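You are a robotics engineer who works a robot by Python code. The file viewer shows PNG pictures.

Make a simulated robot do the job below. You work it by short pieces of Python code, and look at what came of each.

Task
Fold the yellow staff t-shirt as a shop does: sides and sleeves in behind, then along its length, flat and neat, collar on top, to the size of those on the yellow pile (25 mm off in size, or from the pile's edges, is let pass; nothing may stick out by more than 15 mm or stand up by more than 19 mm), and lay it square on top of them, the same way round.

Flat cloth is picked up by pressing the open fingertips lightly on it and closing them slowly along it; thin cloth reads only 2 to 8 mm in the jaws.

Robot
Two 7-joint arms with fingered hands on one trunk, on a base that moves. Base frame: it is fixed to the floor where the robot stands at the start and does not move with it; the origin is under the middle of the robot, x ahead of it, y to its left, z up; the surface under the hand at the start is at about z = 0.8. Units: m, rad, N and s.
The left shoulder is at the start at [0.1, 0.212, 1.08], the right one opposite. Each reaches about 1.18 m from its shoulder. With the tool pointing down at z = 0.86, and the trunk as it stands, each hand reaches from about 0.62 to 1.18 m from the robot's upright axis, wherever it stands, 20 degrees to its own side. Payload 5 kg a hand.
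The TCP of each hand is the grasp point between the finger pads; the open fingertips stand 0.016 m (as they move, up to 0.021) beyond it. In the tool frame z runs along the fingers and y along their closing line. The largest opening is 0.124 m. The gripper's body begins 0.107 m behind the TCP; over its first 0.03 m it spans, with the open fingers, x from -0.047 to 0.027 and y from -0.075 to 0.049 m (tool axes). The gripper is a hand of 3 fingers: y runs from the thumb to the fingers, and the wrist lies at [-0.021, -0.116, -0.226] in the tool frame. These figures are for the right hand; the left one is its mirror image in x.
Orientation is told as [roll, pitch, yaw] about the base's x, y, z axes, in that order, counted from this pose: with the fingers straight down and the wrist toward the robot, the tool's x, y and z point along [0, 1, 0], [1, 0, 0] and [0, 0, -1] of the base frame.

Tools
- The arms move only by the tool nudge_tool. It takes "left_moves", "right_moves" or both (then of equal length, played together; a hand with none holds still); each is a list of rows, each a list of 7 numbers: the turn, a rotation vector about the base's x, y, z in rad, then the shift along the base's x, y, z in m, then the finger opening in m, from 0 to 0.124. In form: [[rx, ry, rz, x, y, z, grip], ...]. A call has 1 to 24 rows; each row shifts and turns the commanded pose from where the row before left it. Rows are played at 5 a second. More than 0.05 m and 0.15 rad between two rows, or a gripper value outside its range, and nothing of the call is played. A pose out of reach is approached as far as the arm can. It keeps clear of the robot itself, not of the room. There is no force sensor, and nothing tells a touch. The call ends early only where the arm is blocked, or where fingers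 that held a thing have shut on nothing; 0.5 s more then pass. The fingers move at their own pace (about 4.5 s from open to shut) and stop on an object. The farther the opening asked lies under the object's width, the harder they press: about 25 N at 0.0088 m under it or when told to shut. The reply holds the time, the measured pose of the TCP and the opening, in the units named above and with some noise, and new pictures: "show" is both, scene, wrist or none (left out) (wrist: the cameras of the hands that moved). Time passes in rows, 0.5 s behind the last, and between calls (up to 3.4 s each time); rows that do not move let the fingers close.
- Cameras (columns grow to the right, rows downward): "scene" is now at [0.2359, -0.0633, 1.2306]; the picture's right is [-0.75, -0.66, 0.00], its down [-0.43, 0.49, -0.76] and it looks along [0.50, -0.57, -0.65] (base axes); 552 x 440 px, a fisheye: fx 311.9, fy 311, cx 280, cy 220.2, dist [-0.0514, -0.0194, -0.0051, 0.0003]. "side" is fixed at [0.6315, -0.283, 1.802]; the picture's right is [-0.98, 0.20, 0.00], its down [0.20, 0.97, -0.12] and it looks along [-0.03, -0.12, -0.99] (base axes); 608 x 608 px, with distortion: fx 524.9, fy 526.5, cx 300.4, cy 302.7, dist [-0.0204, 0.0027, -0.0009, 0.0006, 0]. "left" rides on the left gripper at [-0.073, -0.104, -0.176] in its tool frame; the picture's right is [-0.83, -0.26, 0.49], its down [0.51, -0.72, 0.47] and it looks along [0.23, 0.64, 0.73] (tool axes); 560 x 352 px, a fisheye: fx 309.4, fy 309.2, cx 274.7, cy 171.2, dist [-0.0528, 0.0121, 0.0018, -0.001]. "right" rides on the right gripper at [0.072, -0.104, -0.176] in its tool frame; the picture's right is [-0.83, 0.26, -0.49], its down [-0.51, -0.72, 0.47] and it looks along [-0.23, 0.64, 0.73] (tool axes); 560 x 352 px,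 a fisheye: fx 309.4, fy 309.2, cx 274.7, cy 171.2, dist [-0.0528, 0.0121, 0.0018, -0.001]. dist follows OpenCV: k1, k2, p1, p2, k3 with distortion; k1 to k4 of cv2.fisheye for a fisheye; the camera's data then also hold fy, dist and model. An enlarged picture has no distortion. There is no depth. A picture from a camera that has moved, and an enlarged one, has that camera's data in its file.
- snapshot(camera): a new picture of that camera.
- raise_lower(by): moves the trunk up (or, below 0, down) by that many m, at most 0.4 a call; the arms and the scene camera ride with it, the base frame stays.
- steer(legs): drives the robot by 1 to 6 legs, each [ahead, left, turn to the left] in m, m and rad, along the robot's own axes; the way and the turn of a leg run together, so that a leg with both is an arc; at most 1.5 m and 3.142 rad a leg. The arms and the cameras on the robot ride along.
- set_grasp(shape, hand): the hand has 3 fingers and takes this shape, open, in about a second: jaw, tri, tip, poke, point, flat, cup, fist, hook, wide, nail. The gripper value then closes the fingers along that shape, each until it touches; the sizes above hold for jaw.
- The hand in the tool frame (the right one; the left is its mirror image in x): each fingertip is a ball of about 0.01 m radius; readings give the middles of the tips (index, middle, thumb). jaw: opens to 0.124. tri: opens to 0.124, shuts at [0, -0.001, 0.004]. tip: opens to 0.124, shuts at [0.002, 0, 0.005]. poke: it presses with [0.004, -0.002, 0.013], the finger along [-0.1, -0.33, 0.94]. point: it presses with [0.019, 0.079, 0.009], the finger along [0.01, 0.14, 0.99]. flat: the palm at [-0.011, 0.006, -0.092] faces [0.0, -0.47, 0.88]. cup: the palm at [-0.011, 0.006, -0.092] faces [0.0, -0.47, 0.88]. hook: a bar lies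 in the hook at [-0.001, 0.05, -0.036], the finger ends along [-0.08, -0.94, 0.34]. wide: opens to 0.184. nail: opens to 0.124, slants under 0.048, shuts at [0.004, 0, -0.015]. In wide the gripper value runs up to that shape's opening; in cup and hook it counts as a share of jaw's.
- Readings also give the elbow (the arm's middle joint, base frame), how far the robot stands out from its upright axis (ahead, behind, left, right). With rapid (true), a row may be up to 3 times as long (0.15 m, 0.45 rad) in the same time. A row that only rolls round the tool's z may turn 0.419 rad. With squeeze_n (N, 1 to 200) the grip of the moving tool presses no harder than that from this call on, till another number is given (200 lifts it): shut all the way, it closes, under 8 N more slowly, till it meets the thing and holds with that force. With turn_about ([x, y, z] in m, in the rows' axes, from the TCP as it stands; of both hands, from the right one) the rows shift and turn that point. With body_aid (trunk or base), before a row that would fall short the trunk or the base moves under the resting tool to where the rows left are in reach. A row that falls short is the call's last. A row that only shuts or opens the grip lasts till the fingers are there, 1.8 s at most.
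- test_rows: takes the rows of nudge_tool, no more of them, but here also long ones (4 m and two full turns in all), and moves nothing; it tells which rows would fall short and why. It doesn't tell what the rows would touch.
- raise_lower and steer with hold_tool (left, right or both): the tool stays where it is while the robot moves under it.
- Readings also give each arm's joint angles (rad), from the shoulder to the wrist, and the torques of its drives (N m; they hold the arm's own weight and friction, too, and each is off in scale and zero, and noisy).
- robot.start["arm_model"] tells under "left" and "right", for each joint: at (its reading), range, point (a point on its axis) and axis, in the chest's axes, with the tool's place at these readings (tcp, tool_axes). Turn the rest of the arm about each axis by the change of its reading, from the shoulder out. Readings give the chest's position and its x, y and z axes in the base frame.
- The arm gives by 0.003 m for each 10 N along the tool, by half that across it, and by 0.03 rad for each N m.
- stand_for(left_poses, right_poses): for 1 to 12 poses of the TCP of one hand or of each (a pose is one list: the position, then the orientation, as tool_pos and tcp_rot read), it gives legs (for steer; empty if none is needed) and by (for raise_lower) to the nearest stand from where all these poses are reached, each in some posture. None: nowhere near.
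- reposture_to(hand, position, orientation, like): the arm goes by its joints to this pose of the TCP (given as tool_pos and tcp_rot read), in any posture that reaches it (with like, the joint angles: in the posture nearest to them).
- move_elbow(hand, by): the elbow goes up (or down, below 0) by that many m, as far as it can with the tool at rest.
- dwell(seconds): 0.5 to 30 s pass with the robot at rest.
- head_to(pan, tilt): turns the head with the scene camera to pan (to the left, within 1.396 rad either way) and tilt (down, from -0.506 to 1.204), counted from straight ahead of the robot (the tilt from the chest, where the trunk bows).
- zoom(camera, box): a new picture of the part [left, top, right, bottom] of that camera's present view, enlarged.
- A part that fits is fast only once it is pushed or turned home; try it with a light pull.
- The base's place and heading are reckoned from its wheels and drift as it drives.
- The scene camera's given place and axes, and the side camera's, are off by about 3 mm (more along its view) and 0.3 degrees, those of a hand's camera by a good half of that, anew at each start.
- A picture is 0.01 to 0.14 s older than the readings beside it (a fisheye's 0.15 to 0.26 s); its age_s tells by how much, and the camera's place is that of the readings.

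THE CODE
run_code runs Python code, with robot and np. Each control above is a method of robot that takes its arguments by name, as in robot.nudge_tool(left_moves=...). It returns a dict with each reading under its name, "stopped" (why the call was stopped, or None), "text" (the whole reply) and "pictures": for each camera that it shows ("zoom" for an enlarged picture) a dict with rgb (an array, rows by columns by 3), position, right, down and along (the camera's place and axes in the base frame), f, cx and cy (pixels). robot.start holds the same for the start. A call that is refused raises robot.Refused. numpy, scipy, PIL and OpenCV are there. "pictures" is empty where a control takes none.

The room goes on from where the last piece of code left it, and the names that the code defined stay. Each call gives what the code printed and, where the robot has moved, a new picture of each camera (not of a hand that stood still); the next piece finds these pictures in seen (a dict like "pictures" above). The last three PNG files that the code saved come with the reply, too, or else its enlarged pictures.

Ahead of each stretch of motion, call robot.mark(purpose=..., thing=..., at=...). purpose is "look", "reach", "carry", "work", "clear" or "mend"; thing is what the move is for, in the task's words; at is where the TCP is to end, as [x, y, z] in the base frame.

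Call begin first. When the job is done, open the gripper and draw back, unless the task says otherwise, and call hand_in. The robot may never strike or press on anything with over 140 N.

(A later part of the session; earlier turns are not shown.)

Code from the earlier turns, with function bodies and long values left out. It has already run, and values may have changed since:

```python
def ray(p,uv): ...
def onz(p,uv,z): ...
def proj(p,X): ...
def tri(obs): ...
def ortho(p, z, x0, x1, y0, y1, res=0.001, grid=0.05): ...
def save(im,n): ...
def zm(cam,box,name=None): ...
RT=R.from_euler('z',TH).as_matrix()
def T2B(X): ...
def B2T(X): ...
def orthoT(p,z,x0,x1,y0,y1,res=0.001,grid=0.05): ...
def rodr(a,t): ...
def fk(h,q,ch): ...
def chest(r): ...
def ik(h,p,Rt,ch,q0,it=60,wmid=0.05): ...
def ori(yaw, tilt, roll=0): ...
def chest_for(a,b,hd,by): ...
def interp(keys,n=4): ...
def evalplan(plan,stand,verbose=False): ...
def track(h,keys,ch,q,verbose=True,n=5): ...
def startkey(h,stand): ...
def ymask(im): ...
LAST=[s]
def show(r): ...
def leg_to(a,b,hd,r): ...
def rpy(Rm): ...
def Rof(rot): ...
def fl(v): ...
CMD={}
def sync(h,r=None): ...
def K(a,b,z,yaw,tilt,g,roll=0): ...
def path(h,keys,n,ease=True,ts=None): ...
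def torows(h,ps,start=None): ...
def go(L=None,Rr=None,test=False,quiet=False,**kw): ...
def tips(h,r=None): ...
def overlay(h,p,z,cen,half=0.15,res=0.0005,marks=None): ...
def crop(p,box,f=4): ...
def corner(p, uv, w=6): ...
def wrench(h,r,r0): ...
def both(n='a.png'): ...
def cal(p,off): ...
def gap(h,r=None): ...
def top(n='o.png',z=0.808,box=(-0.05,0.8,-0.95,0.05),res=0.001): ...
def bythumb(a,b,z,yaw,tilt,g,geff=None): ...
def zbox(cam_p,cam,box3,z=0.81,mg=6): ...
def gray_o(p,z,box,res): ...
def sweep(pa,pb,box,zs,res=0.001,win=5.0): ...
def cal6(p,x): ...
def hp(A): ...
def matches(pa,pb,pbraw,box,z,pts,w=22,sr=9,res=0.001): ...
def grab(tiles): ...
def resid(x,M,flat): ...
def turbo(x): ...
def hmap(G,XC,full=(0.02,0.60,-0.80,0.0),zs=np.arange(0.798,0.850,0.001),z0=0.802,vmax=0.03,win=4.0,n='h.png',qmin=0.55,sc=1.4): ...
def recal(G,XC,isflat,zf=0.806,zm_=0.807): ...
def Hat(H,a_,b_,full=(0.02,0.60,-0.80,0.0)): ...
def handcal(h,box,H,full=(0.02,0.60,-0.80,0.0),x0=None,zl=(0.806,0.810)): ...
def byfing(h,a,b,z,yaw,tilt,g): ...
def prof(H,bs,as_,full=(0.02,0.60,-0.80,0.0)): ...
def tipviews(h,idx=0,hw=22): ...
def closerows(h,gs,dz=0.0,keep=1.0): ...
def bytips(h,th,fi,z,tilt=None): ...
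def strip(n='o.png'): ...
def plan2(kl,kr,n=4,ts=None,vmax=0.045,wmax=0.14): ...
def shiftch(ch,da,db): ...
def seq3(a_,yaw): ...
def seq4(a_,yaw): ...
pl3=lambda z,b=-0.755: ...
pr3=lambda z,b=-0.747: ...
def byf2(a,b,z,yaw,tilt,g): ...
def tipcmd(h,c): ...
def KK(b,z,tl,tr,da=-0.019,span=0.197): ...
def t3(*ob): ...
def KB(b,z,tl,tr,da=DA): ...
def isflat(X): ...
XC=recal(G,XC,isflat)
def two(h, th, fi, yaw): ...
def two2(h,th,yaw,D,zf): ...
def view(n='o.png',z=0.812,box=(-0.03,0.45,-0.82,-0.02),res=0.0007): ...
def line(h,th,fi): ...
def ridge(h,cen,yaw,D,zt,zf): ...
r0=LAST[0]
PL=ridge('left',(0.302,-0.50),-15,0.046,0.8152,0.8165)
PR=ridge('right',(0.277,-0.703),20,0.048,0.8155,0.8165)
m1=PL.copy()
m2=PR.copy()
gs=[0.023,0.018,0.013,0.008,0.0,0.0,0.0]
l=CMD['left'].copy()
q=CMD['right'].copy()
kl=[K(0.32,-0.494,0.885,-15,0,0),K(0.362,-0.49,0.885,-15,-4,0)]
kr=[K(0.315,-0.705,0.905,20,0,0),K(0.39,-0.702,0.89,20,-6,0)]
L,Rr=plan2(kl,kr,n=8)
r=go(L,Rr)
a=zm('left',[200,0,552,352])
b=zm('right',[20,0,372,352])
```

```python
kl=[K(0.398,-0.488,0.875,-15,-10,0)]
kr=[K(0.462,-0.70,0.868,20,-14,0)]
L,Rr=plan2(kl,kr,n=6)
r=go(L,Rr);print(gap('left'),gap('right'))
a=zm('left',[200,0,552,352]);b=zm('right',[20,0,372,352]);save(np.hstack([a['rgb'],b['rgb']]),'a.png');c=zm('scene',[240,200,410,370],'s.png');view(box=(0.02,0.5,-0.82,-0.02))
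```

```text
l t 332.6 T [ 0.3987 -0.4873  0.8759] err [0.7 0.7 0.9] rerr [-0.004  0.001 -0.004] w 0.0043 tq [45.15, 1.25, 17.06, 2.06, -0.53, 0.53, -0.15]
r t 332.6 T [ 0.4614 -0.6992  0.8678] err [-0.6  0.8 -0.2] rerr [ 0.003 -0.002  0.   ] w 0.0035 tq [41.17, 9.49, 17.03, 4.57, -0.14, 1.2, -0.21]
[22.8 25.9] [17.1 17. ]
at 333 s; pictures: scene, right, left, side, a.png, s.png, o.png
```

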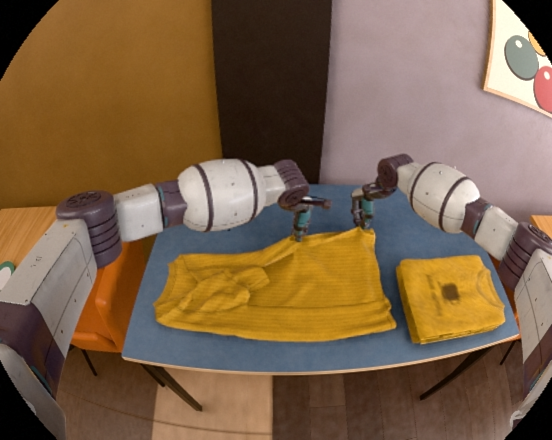

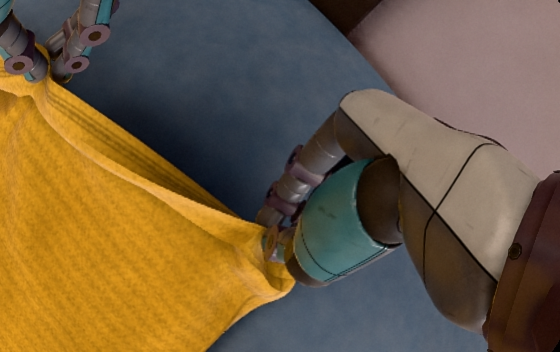

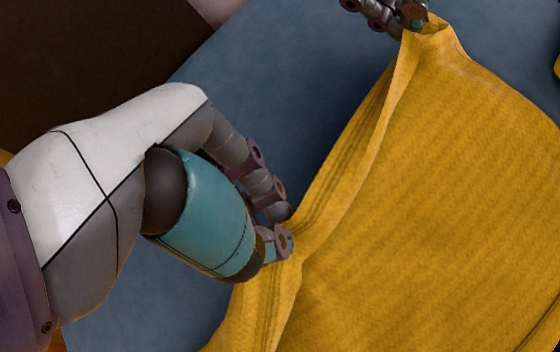

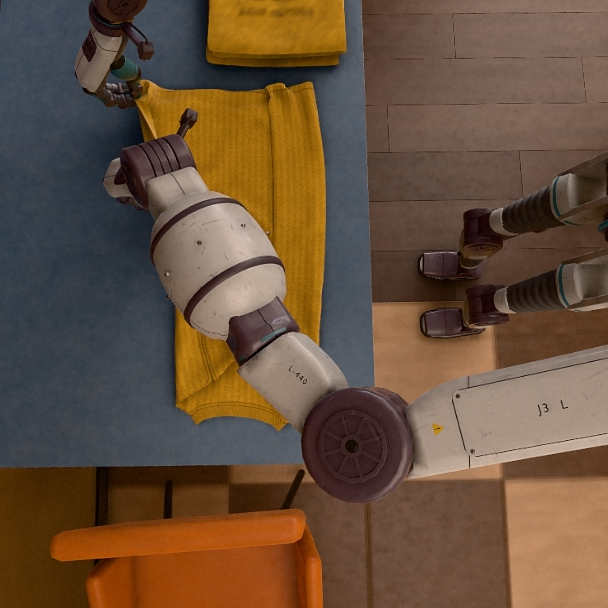

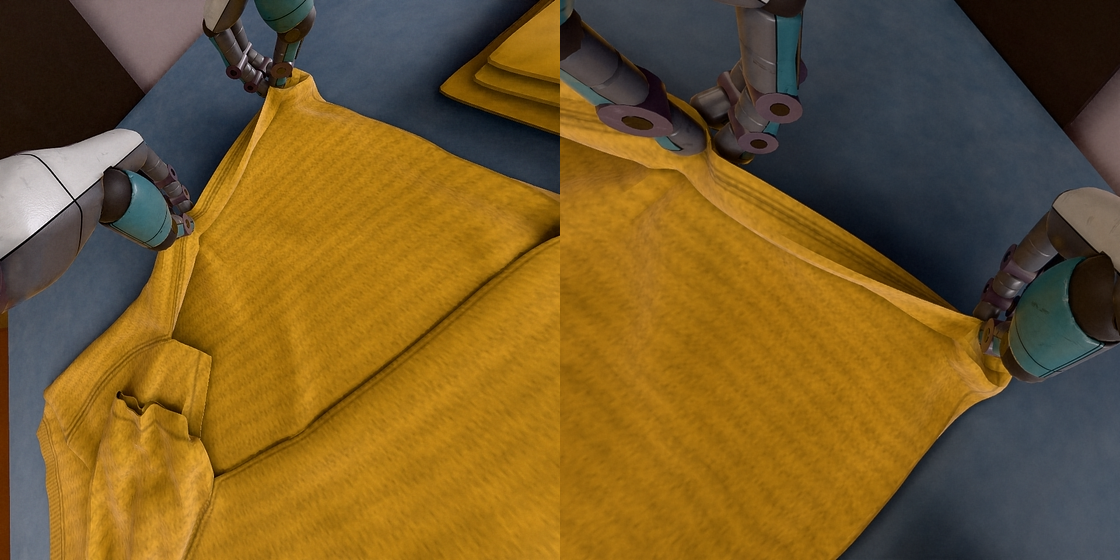

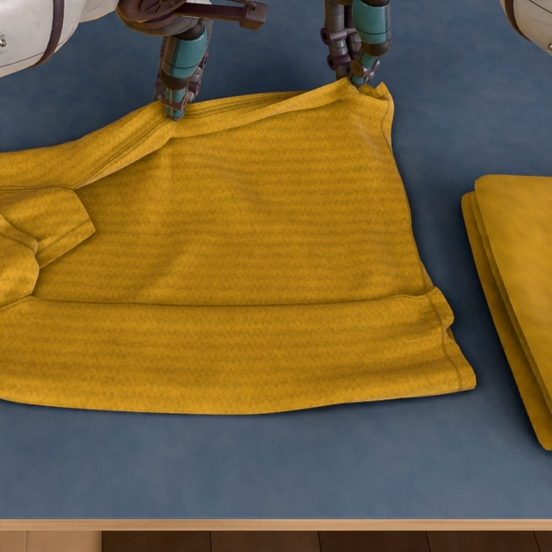

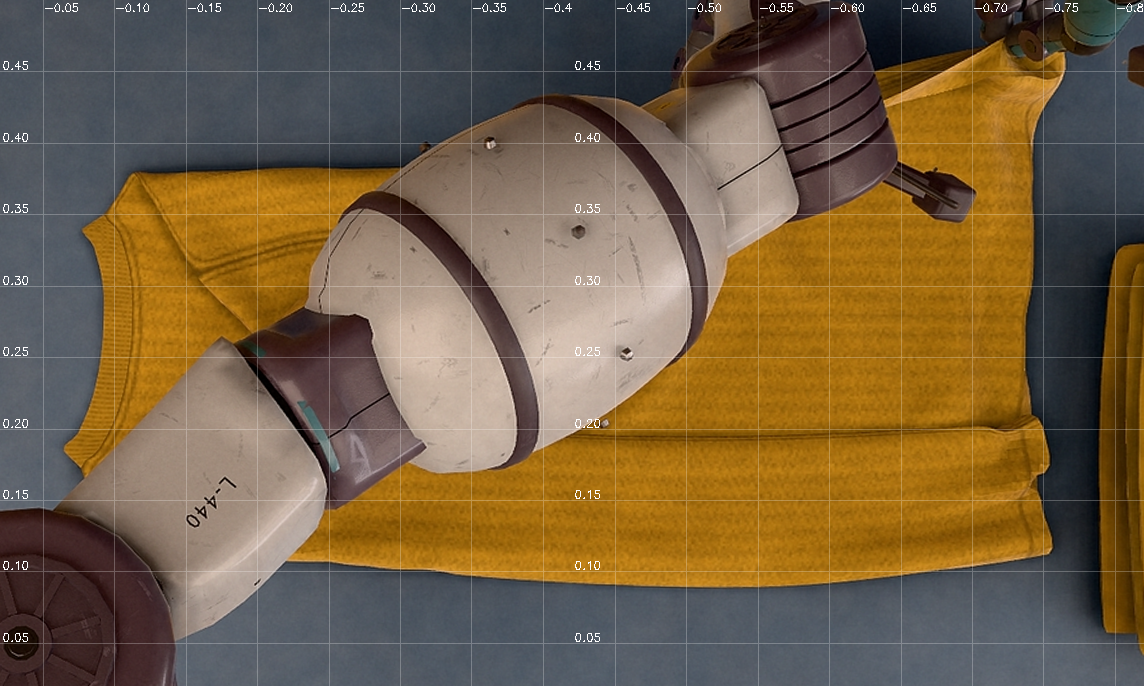

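```python
kl=[K(0.38,-0.489,0.874,-15,-5,0),K(0.352,-0.491,0.868,-15,0,0),K(0.322,-0.493,0.852,-15,5,0),K(0.303,-0.494,0.836,-15,8,0)]
kr=[K(0.42,-0.70,0.885,20,-7,0),K(0.368,-0.70,0.892,20,0,0),K(0.315,-0.70,0.868,20,6,0),K(0.287,-0.70,0.838,20,10,0)]
L,Rr=plan2(kl,kr,n=11,ts=[0,0.23,0.5,0.78,1])
r=go(L,Rr);print(gap('left'),gap('right'))
a=zm('left',[200,0,552,352]);b=zm('right',[20,0,372,352]);save(np.hstack([a['rgb'],b['rgb']]),'a.png');c=zm('scene',[240,210,410,370],'s.png');view()
```

```text
l t 335.5 T [ 0.3039 -0.4929  0.8372] err [0.9 1.1 1.2] rerr [0.006 0.002 0.001] w 0.0043 tq [37.72, 0.53, 17.11, 5.1, -0.86, 0.6, -0.06]
r t 335.5 T [ 0.2871 -0.6988  0.838 ] err [ 0.1  1.2 -0. ] rerr [ 0.004 -0.004  0.003] w 0.0035 tq [24.95, 17.75, 18.42, 7.78, -0.11, 1.44, -0.13]
[20.7 24.1] [17.1 17. ]
at 336 s; pictures: scene, right, left, side, a.png, s.png, o.png
```

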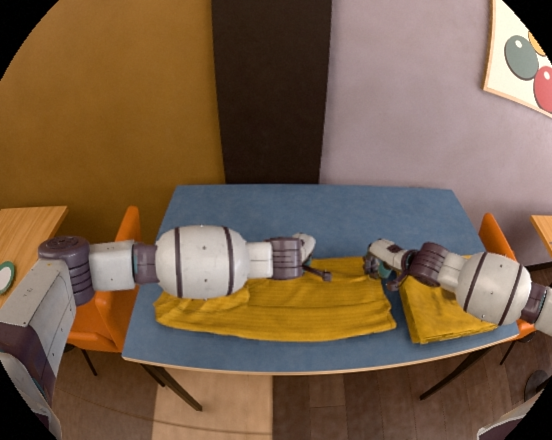

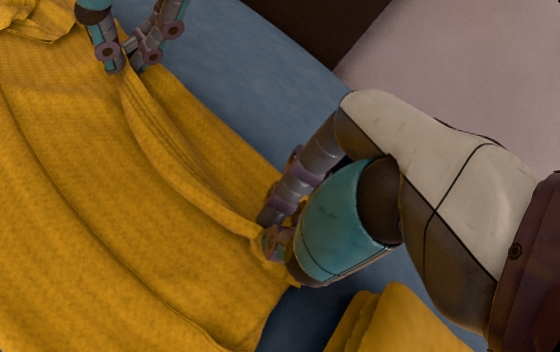

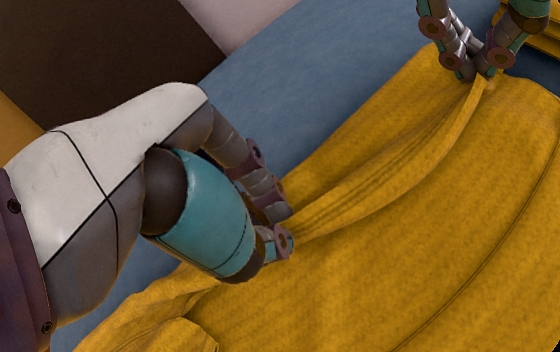

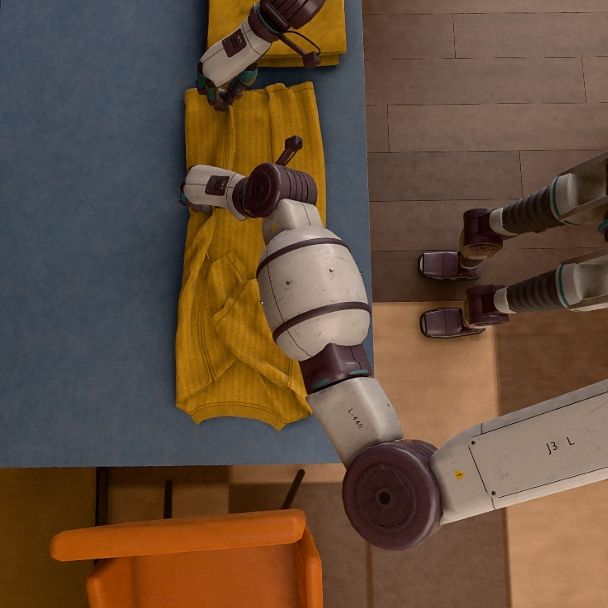

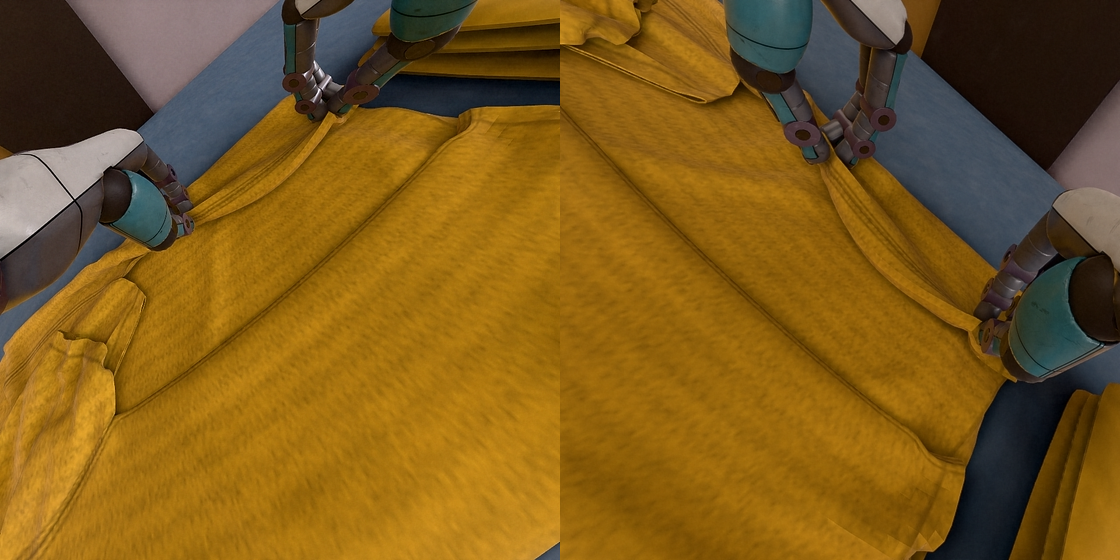

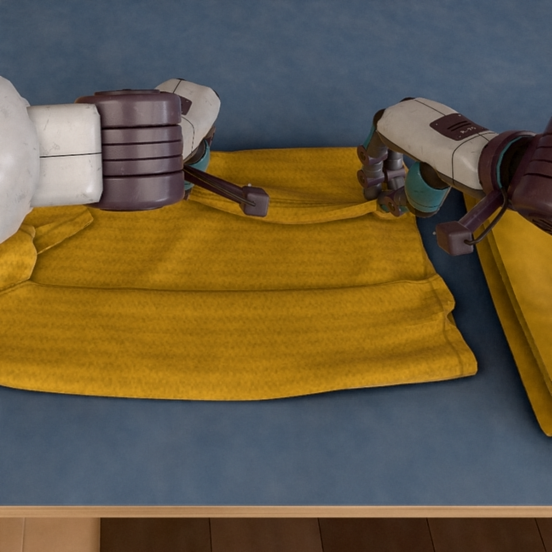

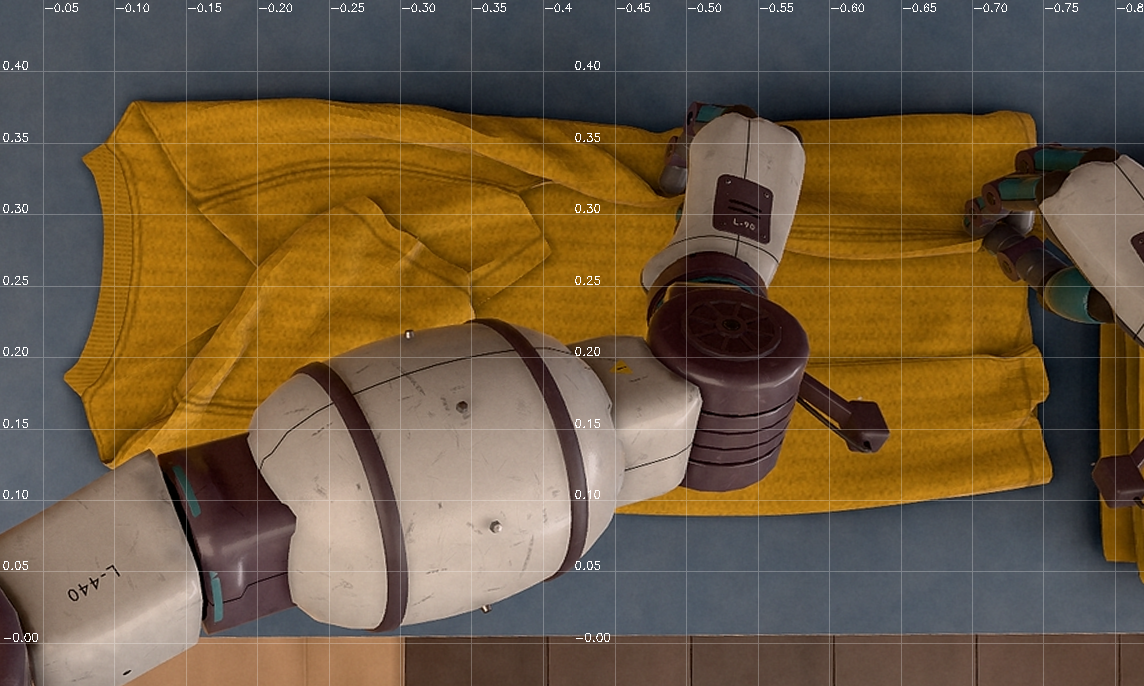

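```python
cl=CMD['left'].copy();cr=CMD['right'].copy();L=[];Rr=[]
for da,dz,g_ in((-0.001,-0.005,0.003),(-0.002,-0.008,0.009),(-0.004,-0.007,0.015),(-0.005,-0.002,0.020),(-0.006,0.01,0.025)):
    p=cl.copy();p[0]+=da;p[2]+=dz;p[6]=g_;L.append(p)
    p=cr.copy();p[0]+=da;p[2]+=dz;p[6]=g_;Rr.append(p)
C0l,C0r=CMD['left'].copy(),CMD['right'].copy();CMD['left']=L[-1].copy();CMD['right']=Rr[-1].copy()
L2,R2=plan2([K(0.293,-0.475,0.882,-12,5,0.028),K(0.285,-0.40,0.888,0,3,0.028)],[K(0.265,-0.70,0.89,30,8,0.03),K(0.19,-0.70,0.92,62,6,0.035)],n=7)
CMD['left'],CMD['right']=C0l,C0r
r=go(L+list(L2),Rr+list(R2))
a=zm('left',[200,0,552,352],'a.png');c=zm('scene',[190,220,410,370],'s.png');view()
```

```text
l t 341.8 T [ 0.2862 -0.3989  0.8889] err [1.2 1.1 0.9] rerr [-0.002 -0.002 -0.006] w 0.0269 tq [37.34, 3.01, 17.43, 4.53, -1.0, 0.3, -0.09]
r t 341.8 T [ 0.1889 -0.6992  0.9193] err [-1.1  0.8 -0.7] rerr [-0.002  0.004  0.001] w 0.0347 tq [22.58, 14.81, 19.04, 5.27, 0.98, 1.18, -0.07]
at 342 s; pictures: scene, right, left, side, a.png, s.png, o.png
```

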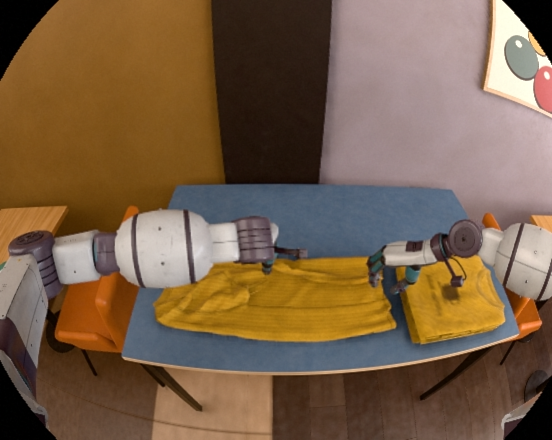

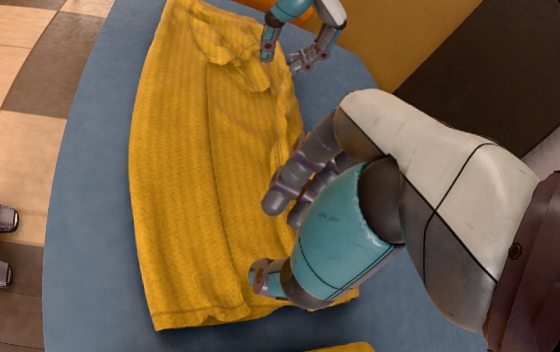

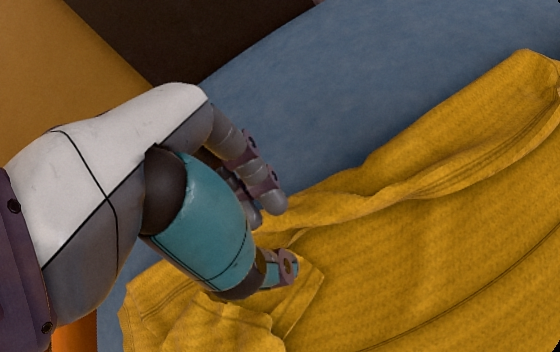

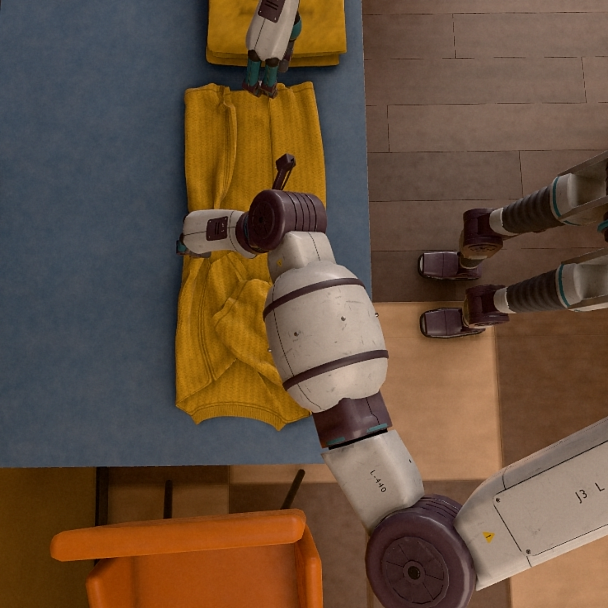

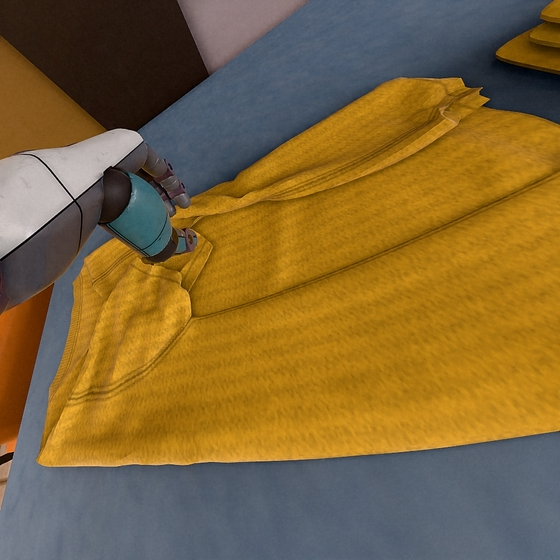

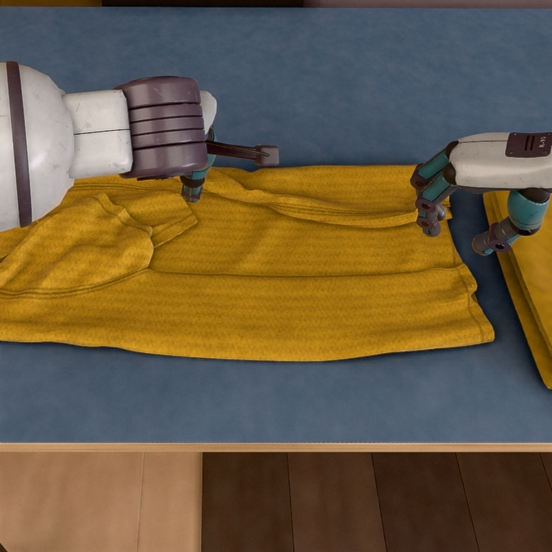

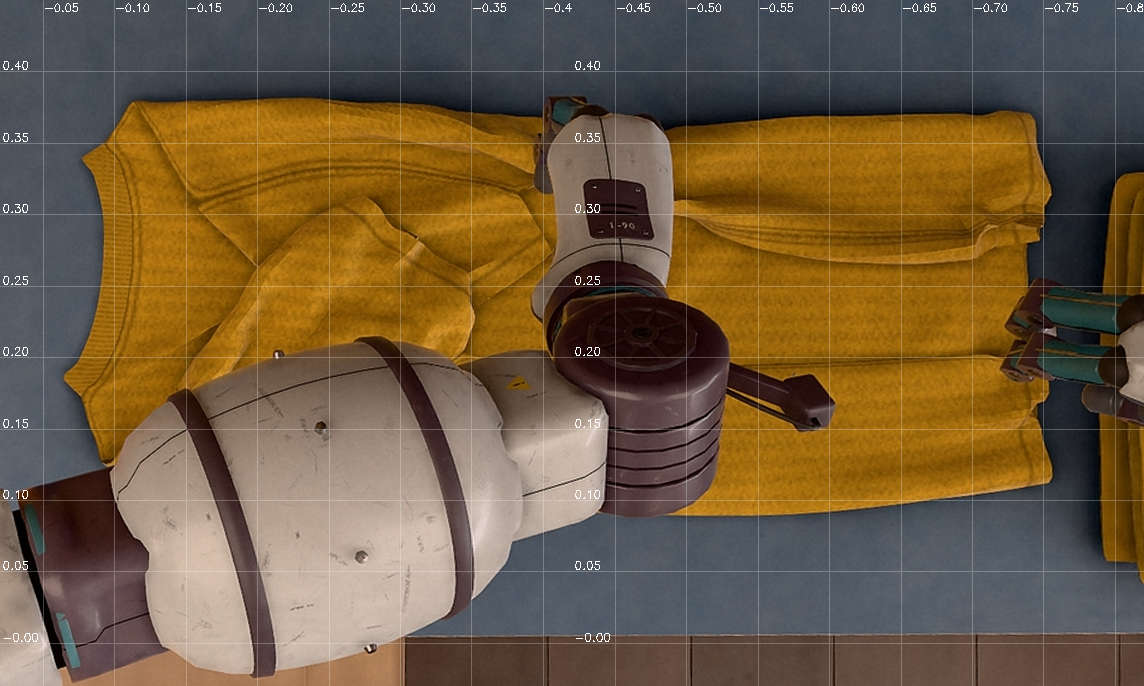

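```python
PL=ridge('left',(0.290,-0.372),10,0.046,0.8150,0.8160)
th,fi=tipcmd('left',PL);xx=RT.T@ori(PL[3],PL[4])@np.array([1,0,0])
save(overlay('left',robot.snapshot(camera='left')['pictures']['left'],0.817,(0.29,-0.40),half=0.12,res=0.0004,marks=[th,fi-0.0125*xx,fi+0.0125*xx]),'b.png')
pr=zm('right',[180,0,330,150],'a.png')
```

```text
at 342 s; pictures: b.png, a.png
```

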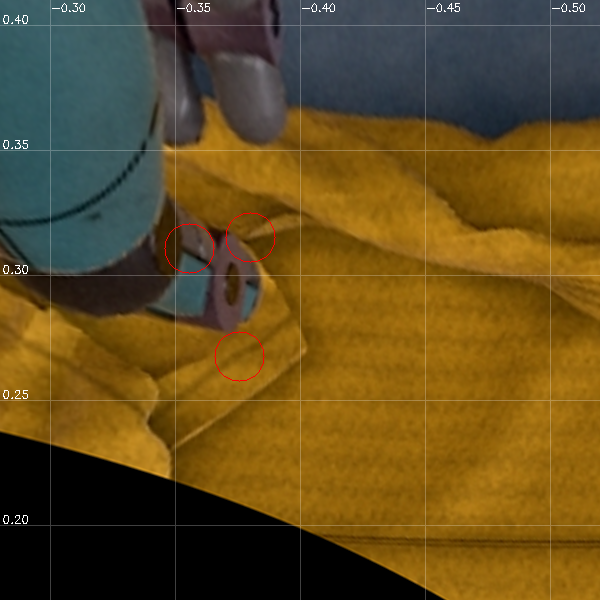

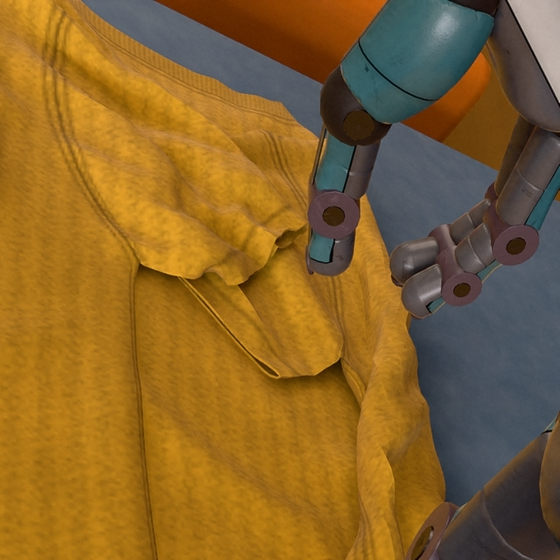

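```python
r0=LAST[0]
robot.mark(purpose='mend',thing='yellow staff t-shirt: draw the far sleeve back in',at=list(T2B([0.235,-0.36,0.83])))
PL=ridge('left',(0.289,-0.368),10,0.046,0.8148,0.8158)
m1=PL.copy();m1[2]=0.848
L,_=plan2([m1,PL],None,n=7)
r=go(L,None);print(tips('left'),wrench('left',r,r0))
L=[]
for g_ in(0.022,0.017,0.012,0.007,0.0,0.0):
    p=PL.copy();p[6]=g_;p[2]-=0.0006*(1-g_/0.027);L.append(p)
r=go(L,None);print(tips('left'),gap('left'))
c=CMD['left'].copy()
L,_=plan2([K(0.283,-0.367,0.838,10,3,0),K(0.262,-0.364,0.842,10,4,0)],None,n=5)
r=go(L,None);print(gap('left'))
a=zm('left',[200,100,452,352],'a.png');pr=zm('right',[160,0,330,170],'b.png');view()
```

```text
l t 343.6 T [ 0.289  -0.3672  0.8209] err [0.5 0.9 1.6] rerr [-0.002  0.002 -0.007] w 0.0277 tq [34.19, 5.08, 15.74, 4.87, -0.74, -0.03, -0.18]
[[ 0.313  -0.3717  0.818 ]
 [ 0.3091 -0.3489  0.8185]
 [ 0.2651 -0.3715  0.8146]] [ 1.8318 -1.6467  2.0592]
l t 345.6 T [ 0.2894 -0.3668  0.8199] err [0.9 1.3 1.2] rerr [-0.     0.    -0.007] w 0.0078 tq [35.43, 3.92, 16.73, 5.69, -1.03, 0.17, -0.04]
[[ 0.303  -0.3735  0.8159]
 [ 0.2959 -0.3501  0.8174]
 [ 0.2836 -0.3684  0.8189]] [20.2 22.1]
l t 347.0 T [ 0.2626 -0.3632  0.8431] err [0.6 0.8 1.1] rerr [-0.004  0.006 -0.003] w 0.0027 tq [34.86, 3.71, 16.5, 5.55, -1.04, 0.1, -0.06]
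[19.9 21.4]
at 347 s; pictures: scene, left, side, a.png, b.png, o.png
```

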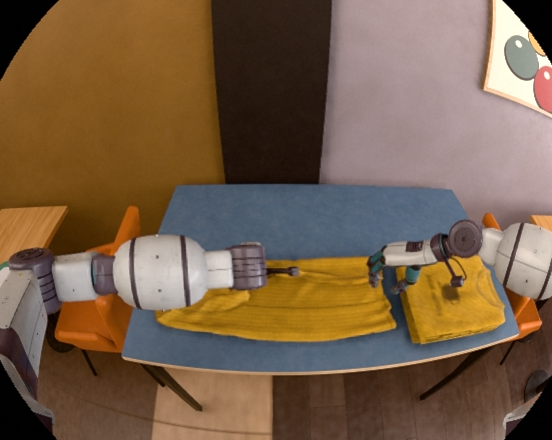

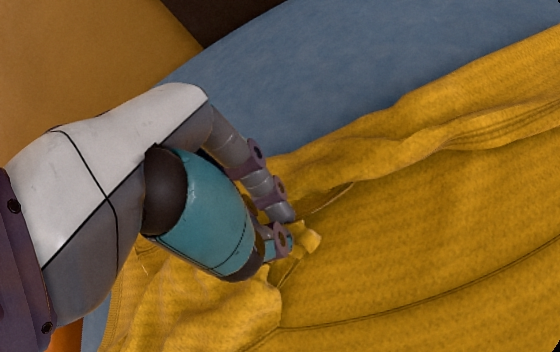

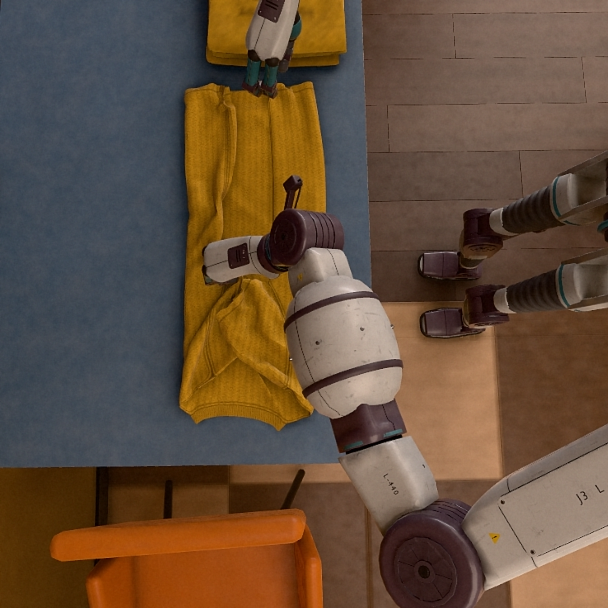

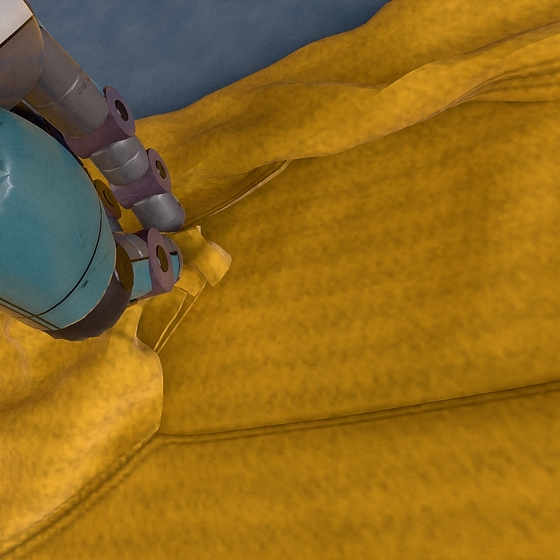

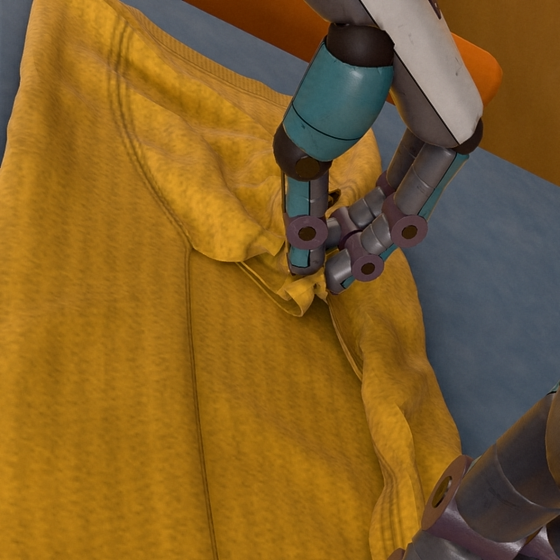

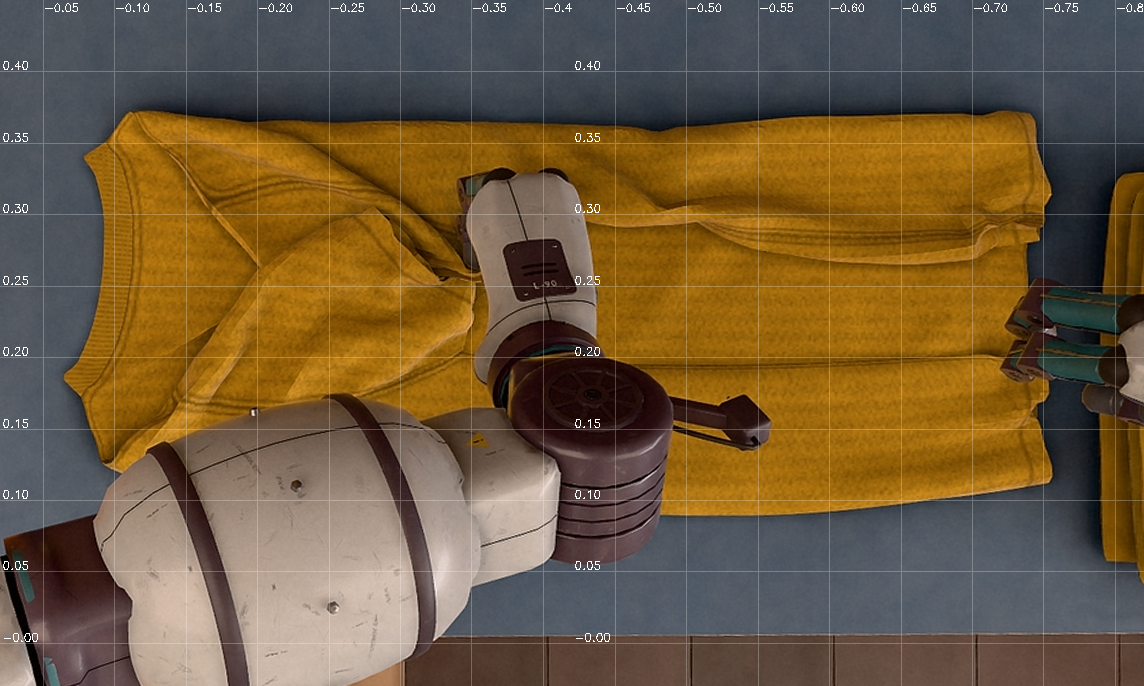

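```python
l=K(0.243,-0.352,0.829,10,4,0)
L,_=plan2([l],None,n=4);L=list(L)
for dz,g_ in((-0.002,0.006),(-0.001,0.012),(0.003,0.018),(0.012,0.023)):
    p=l.copy();p[2]+=dz;p[6]=g_;L.append(p)
C0l=CMD['left'].copy();CMD['left']=L[-1].copy()
L2,_=plan2([K(0.24,-0.34,0.875,8,3,0.033),K(0.232,-0.24,0.91,3,1,0.06),K(0.235,-0.135,0.89,0,0,0.09)],None,n=11);CMD['left']=C0l
r=go(L+list(L2),None)
view();G=grab([(0.06,0.40,-0.42,-0.10),(0.06,0.40,-0.78,-0.42)])
H=hmap(G,XC,full=(0.06,0.40,-0.78,-0.10),zs=np.arange(0.798,0.865,0.001),vmax=0.05,sc=1.6)
a=zm('left',[230,0,560,330],'a.png')
```

```text
l t 351.6 T [ 0.2352 -0.1339  0.8914] err [0.2 1.1 1.4] rerr [ 0.003  0.003 -0.   ] w 0.0722 tq [26.75, 11.13, 17.58, 3.64, -0.79, 0.6, -0.08]
at 352 s; pictures: scene, left, side, o.png, h.png, a.png
```

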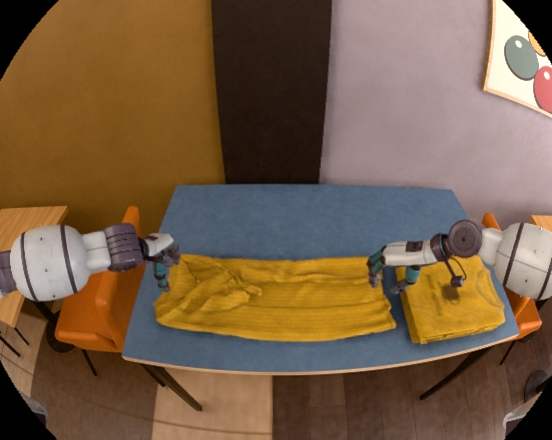

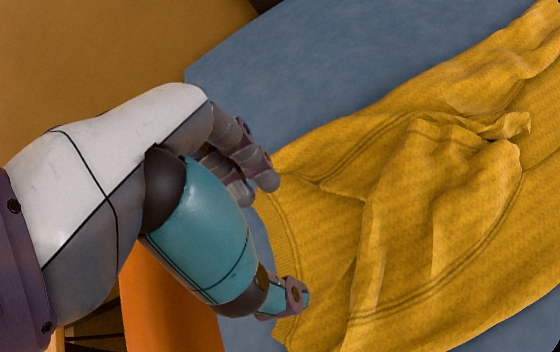

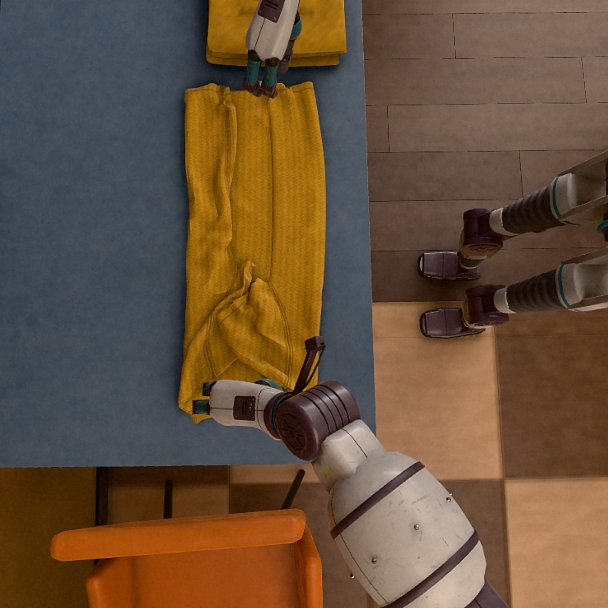

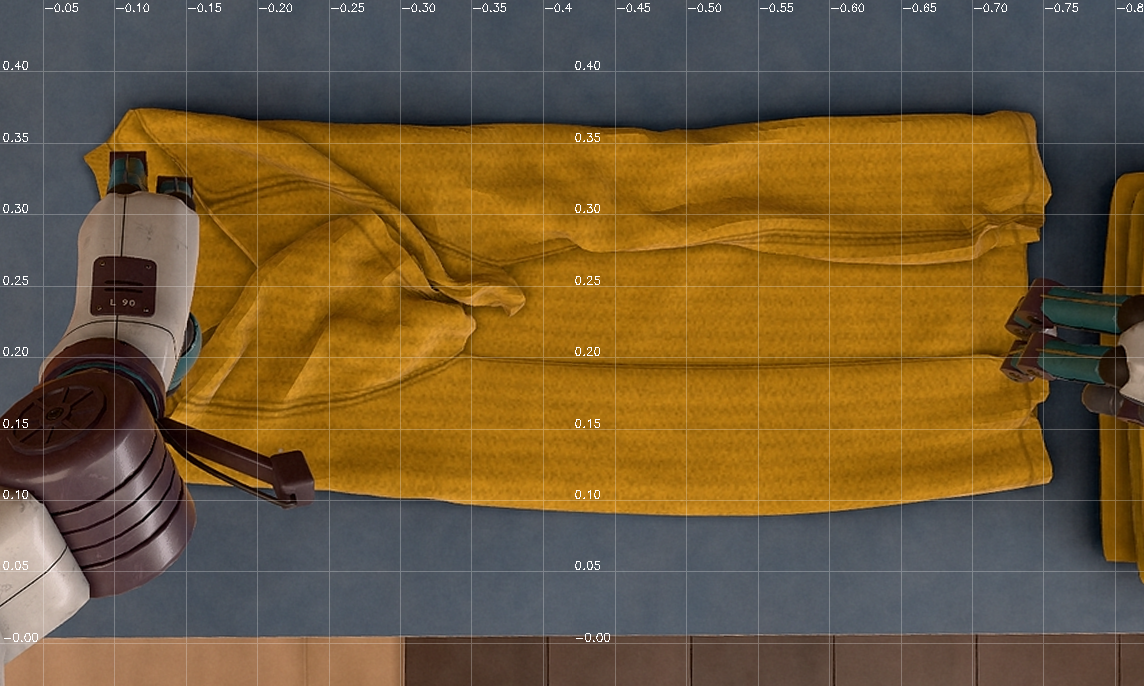

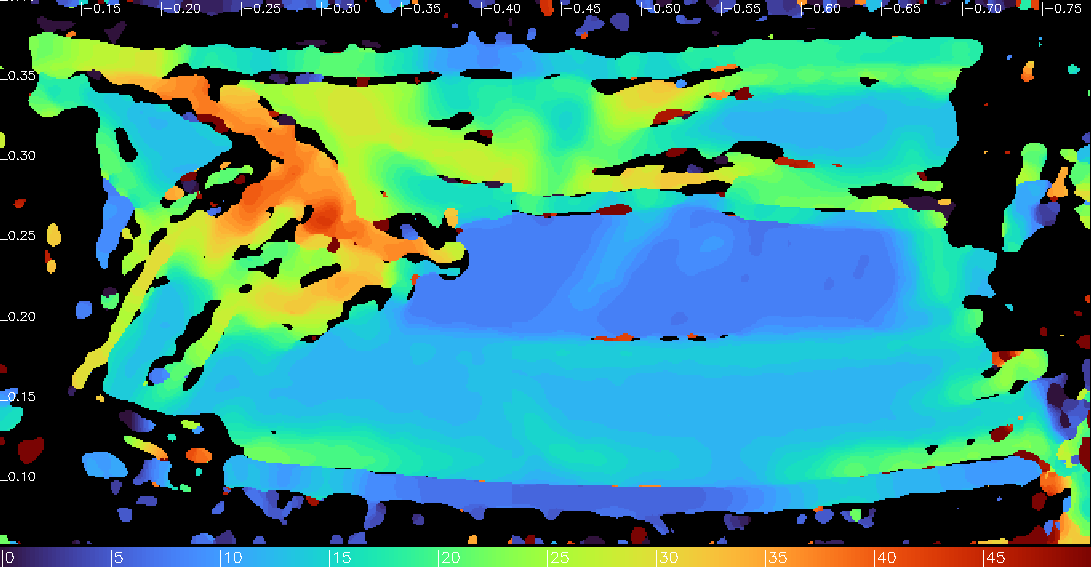

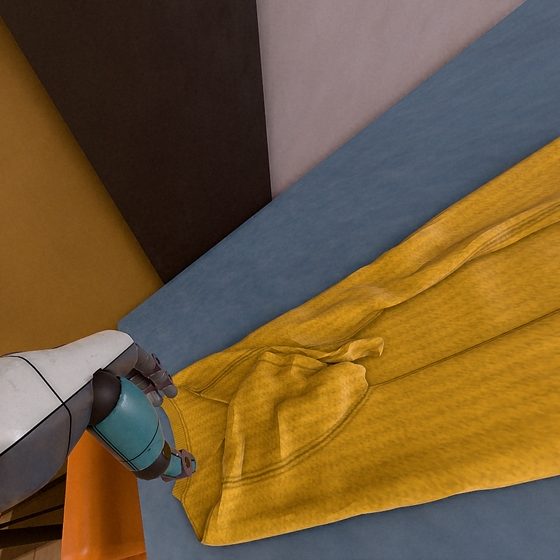

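```python
import inspect
view('o.png',0.812,(-0.03,0.45,-0.92,-0.02))
p=robot.snapshot(camera='scene')
from PIL import Image
Image.fromarray(p['pictures']['scene']['rgb']).resize((1104,880)).save('s.png')
```

```text
at 352 s; pictures: o.png, s.png
```

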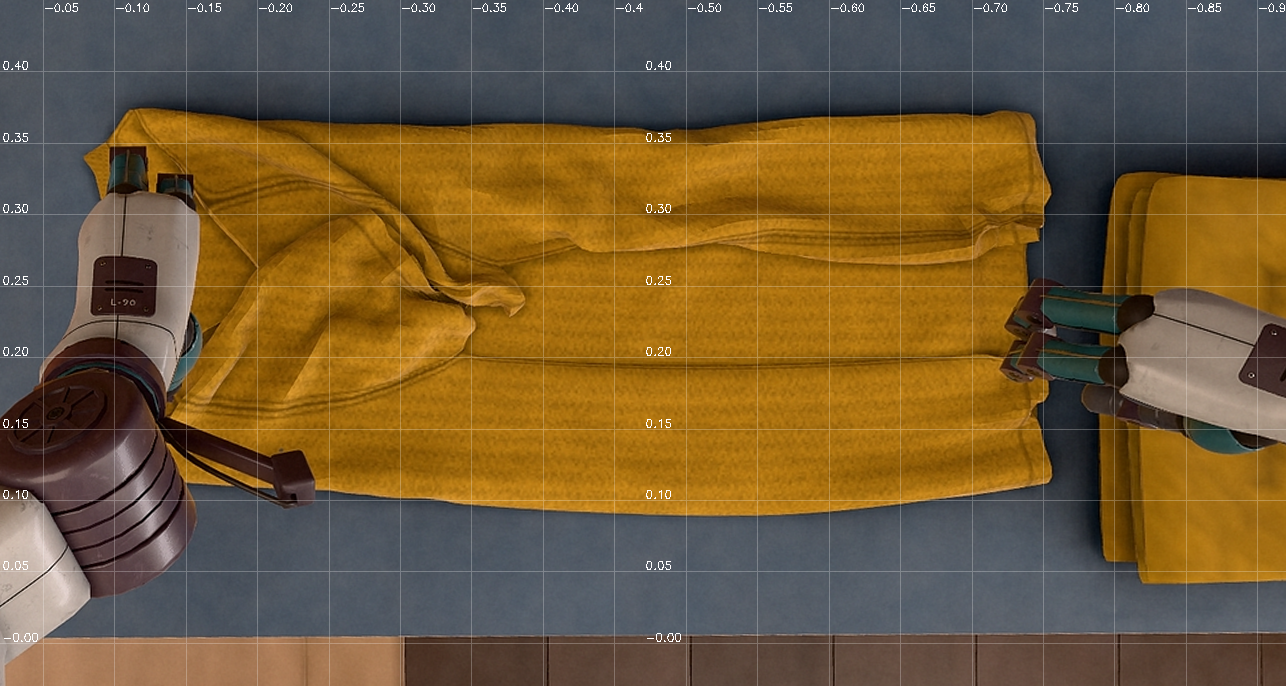

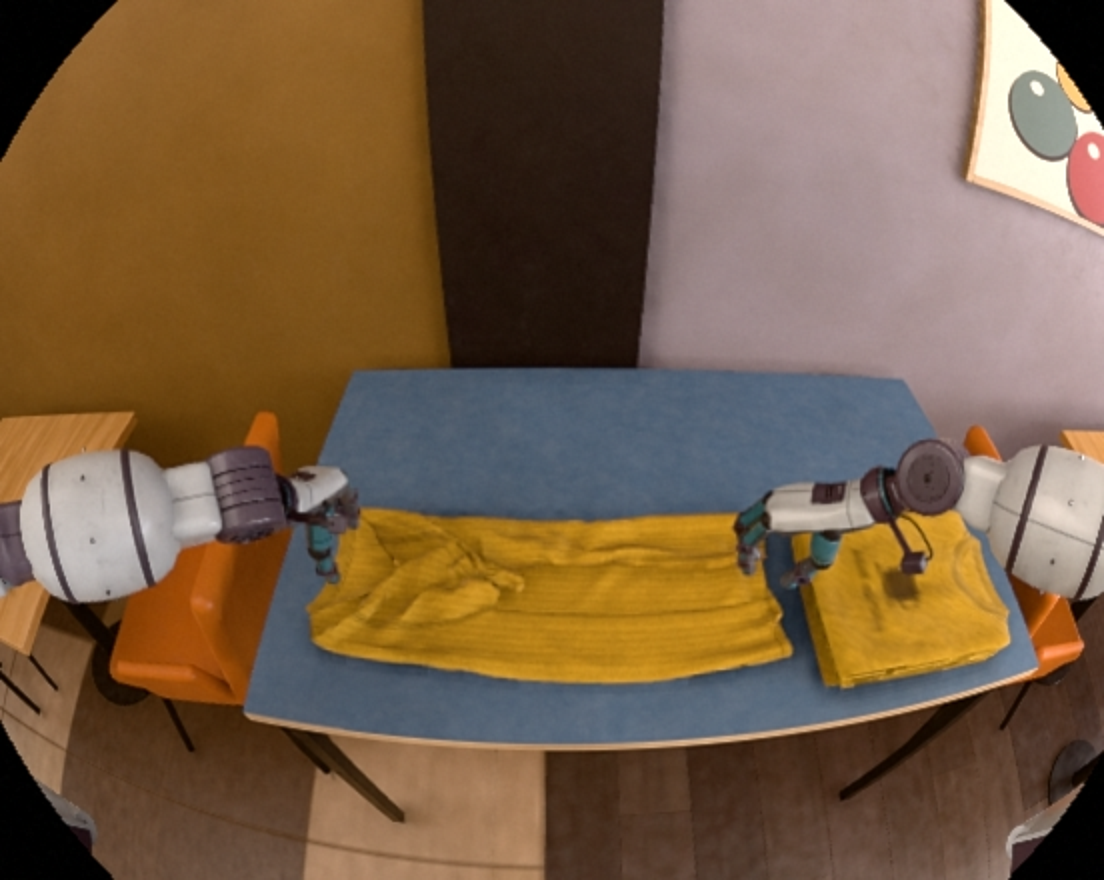

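```python
zm('scene',[140,230,280,350],'a.png')
p=robot.snapshot(camera='left')['pictures']['left']
save(overlay('left',p,0.815,(0.24,-0.17),half=0.17),'b.png')
print(tips('left'),tips('right'))
```

```text
[[ 0.283  -0.143   0.8864]
 [ 0.2816 -0.1178  0.8865]
 [ 0.1868 -0.1328  0.8873]] [[ 0.1934 -0.6711  0.9171]
 [ 0.2161 -0.6833  0.9165]
 [ 0.1775 -0.724   0.9137]]
at 352 s; pictures: a.png, b.png
```

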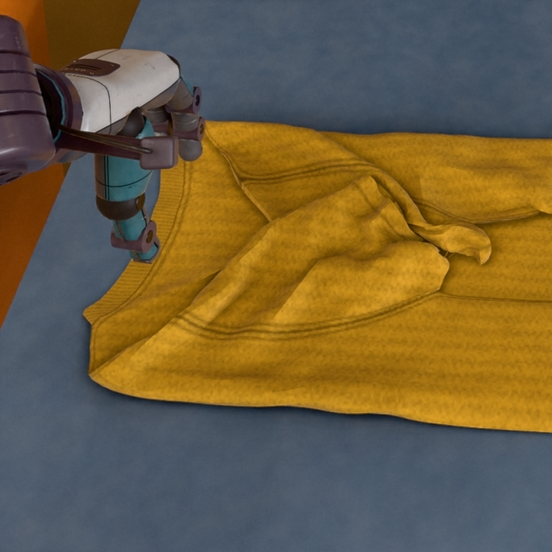

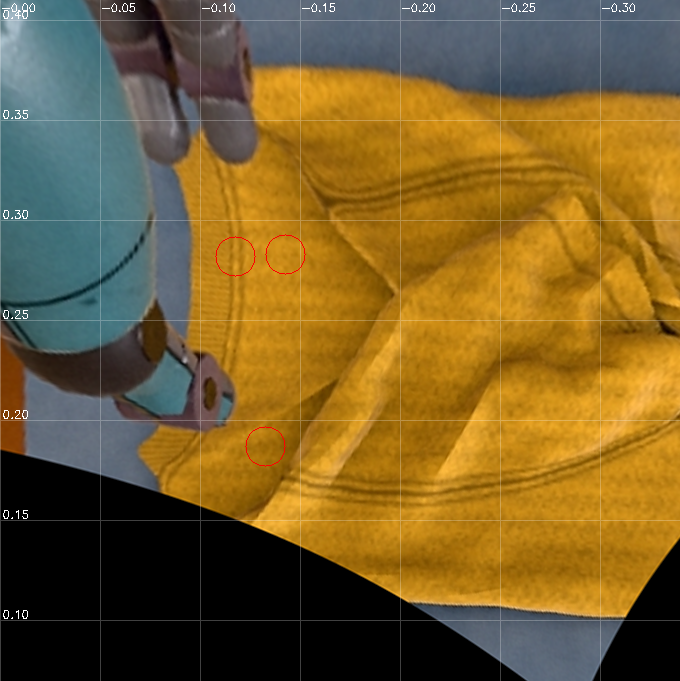

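```python
robot.mark(purpose='mend',thing='yellow t-shirt: draw the strip away from the pile',at=fl(T2B([0.245,-0.08,0.82])))
k1=ridge('left',(0.245,-0.125),0,0.11,0.828,0.828)
print(k1)
L,_=plan2([k1],None,n=4,vmax=0.03)
r0=go(L,None)
print(tips('left'))
for z in (0.819,0.816,0.814,0.812):
    k=ridge('left',(0.245,-0.125),0,0.11,z+0.001,z)
    r=go([k],None,quiet=True);F=wrench('left',r,r0);print(z,np.round(F,1),tips('left')[:,2])
    if abs(F[2])>3.2: break
p=robot.snapshot(camera='left')['pictures']['left']
```

```text
[ 0.2447 -0.125   0.832   0.      1.0417  0.      0.0905]
l t 353.1 T [ 0.2451 -0.1236  0.8324] err [0.4 1.4 0.4] rerr [0.002 0.004 0.001] w 0.0893 tq [27.37, 12.33, 17.23, 3.88, -0.75, 0.48, -0.06]
[[ 0.2991 -0.1329  0.8282]
 [ 0.2995 -0.1071  0.8285]
 [ 0.1898 -0.1237  0.8271]]
0.819 [ 0.3 -0.1 -0.4] [0.8191 0.8193 0.8189]
0.816 [-0.7 -0.1  0.8] [0.8165 0.8167 0.8163]
0.814 [-0.2 -0.1  0. ] [0.8146 0.8148 0.8144]
0.812 [ 0.8 -0.2 -0.4] [0.8132 0.8134 0.8128]
at 355 s; pictures: scene, left, side
```

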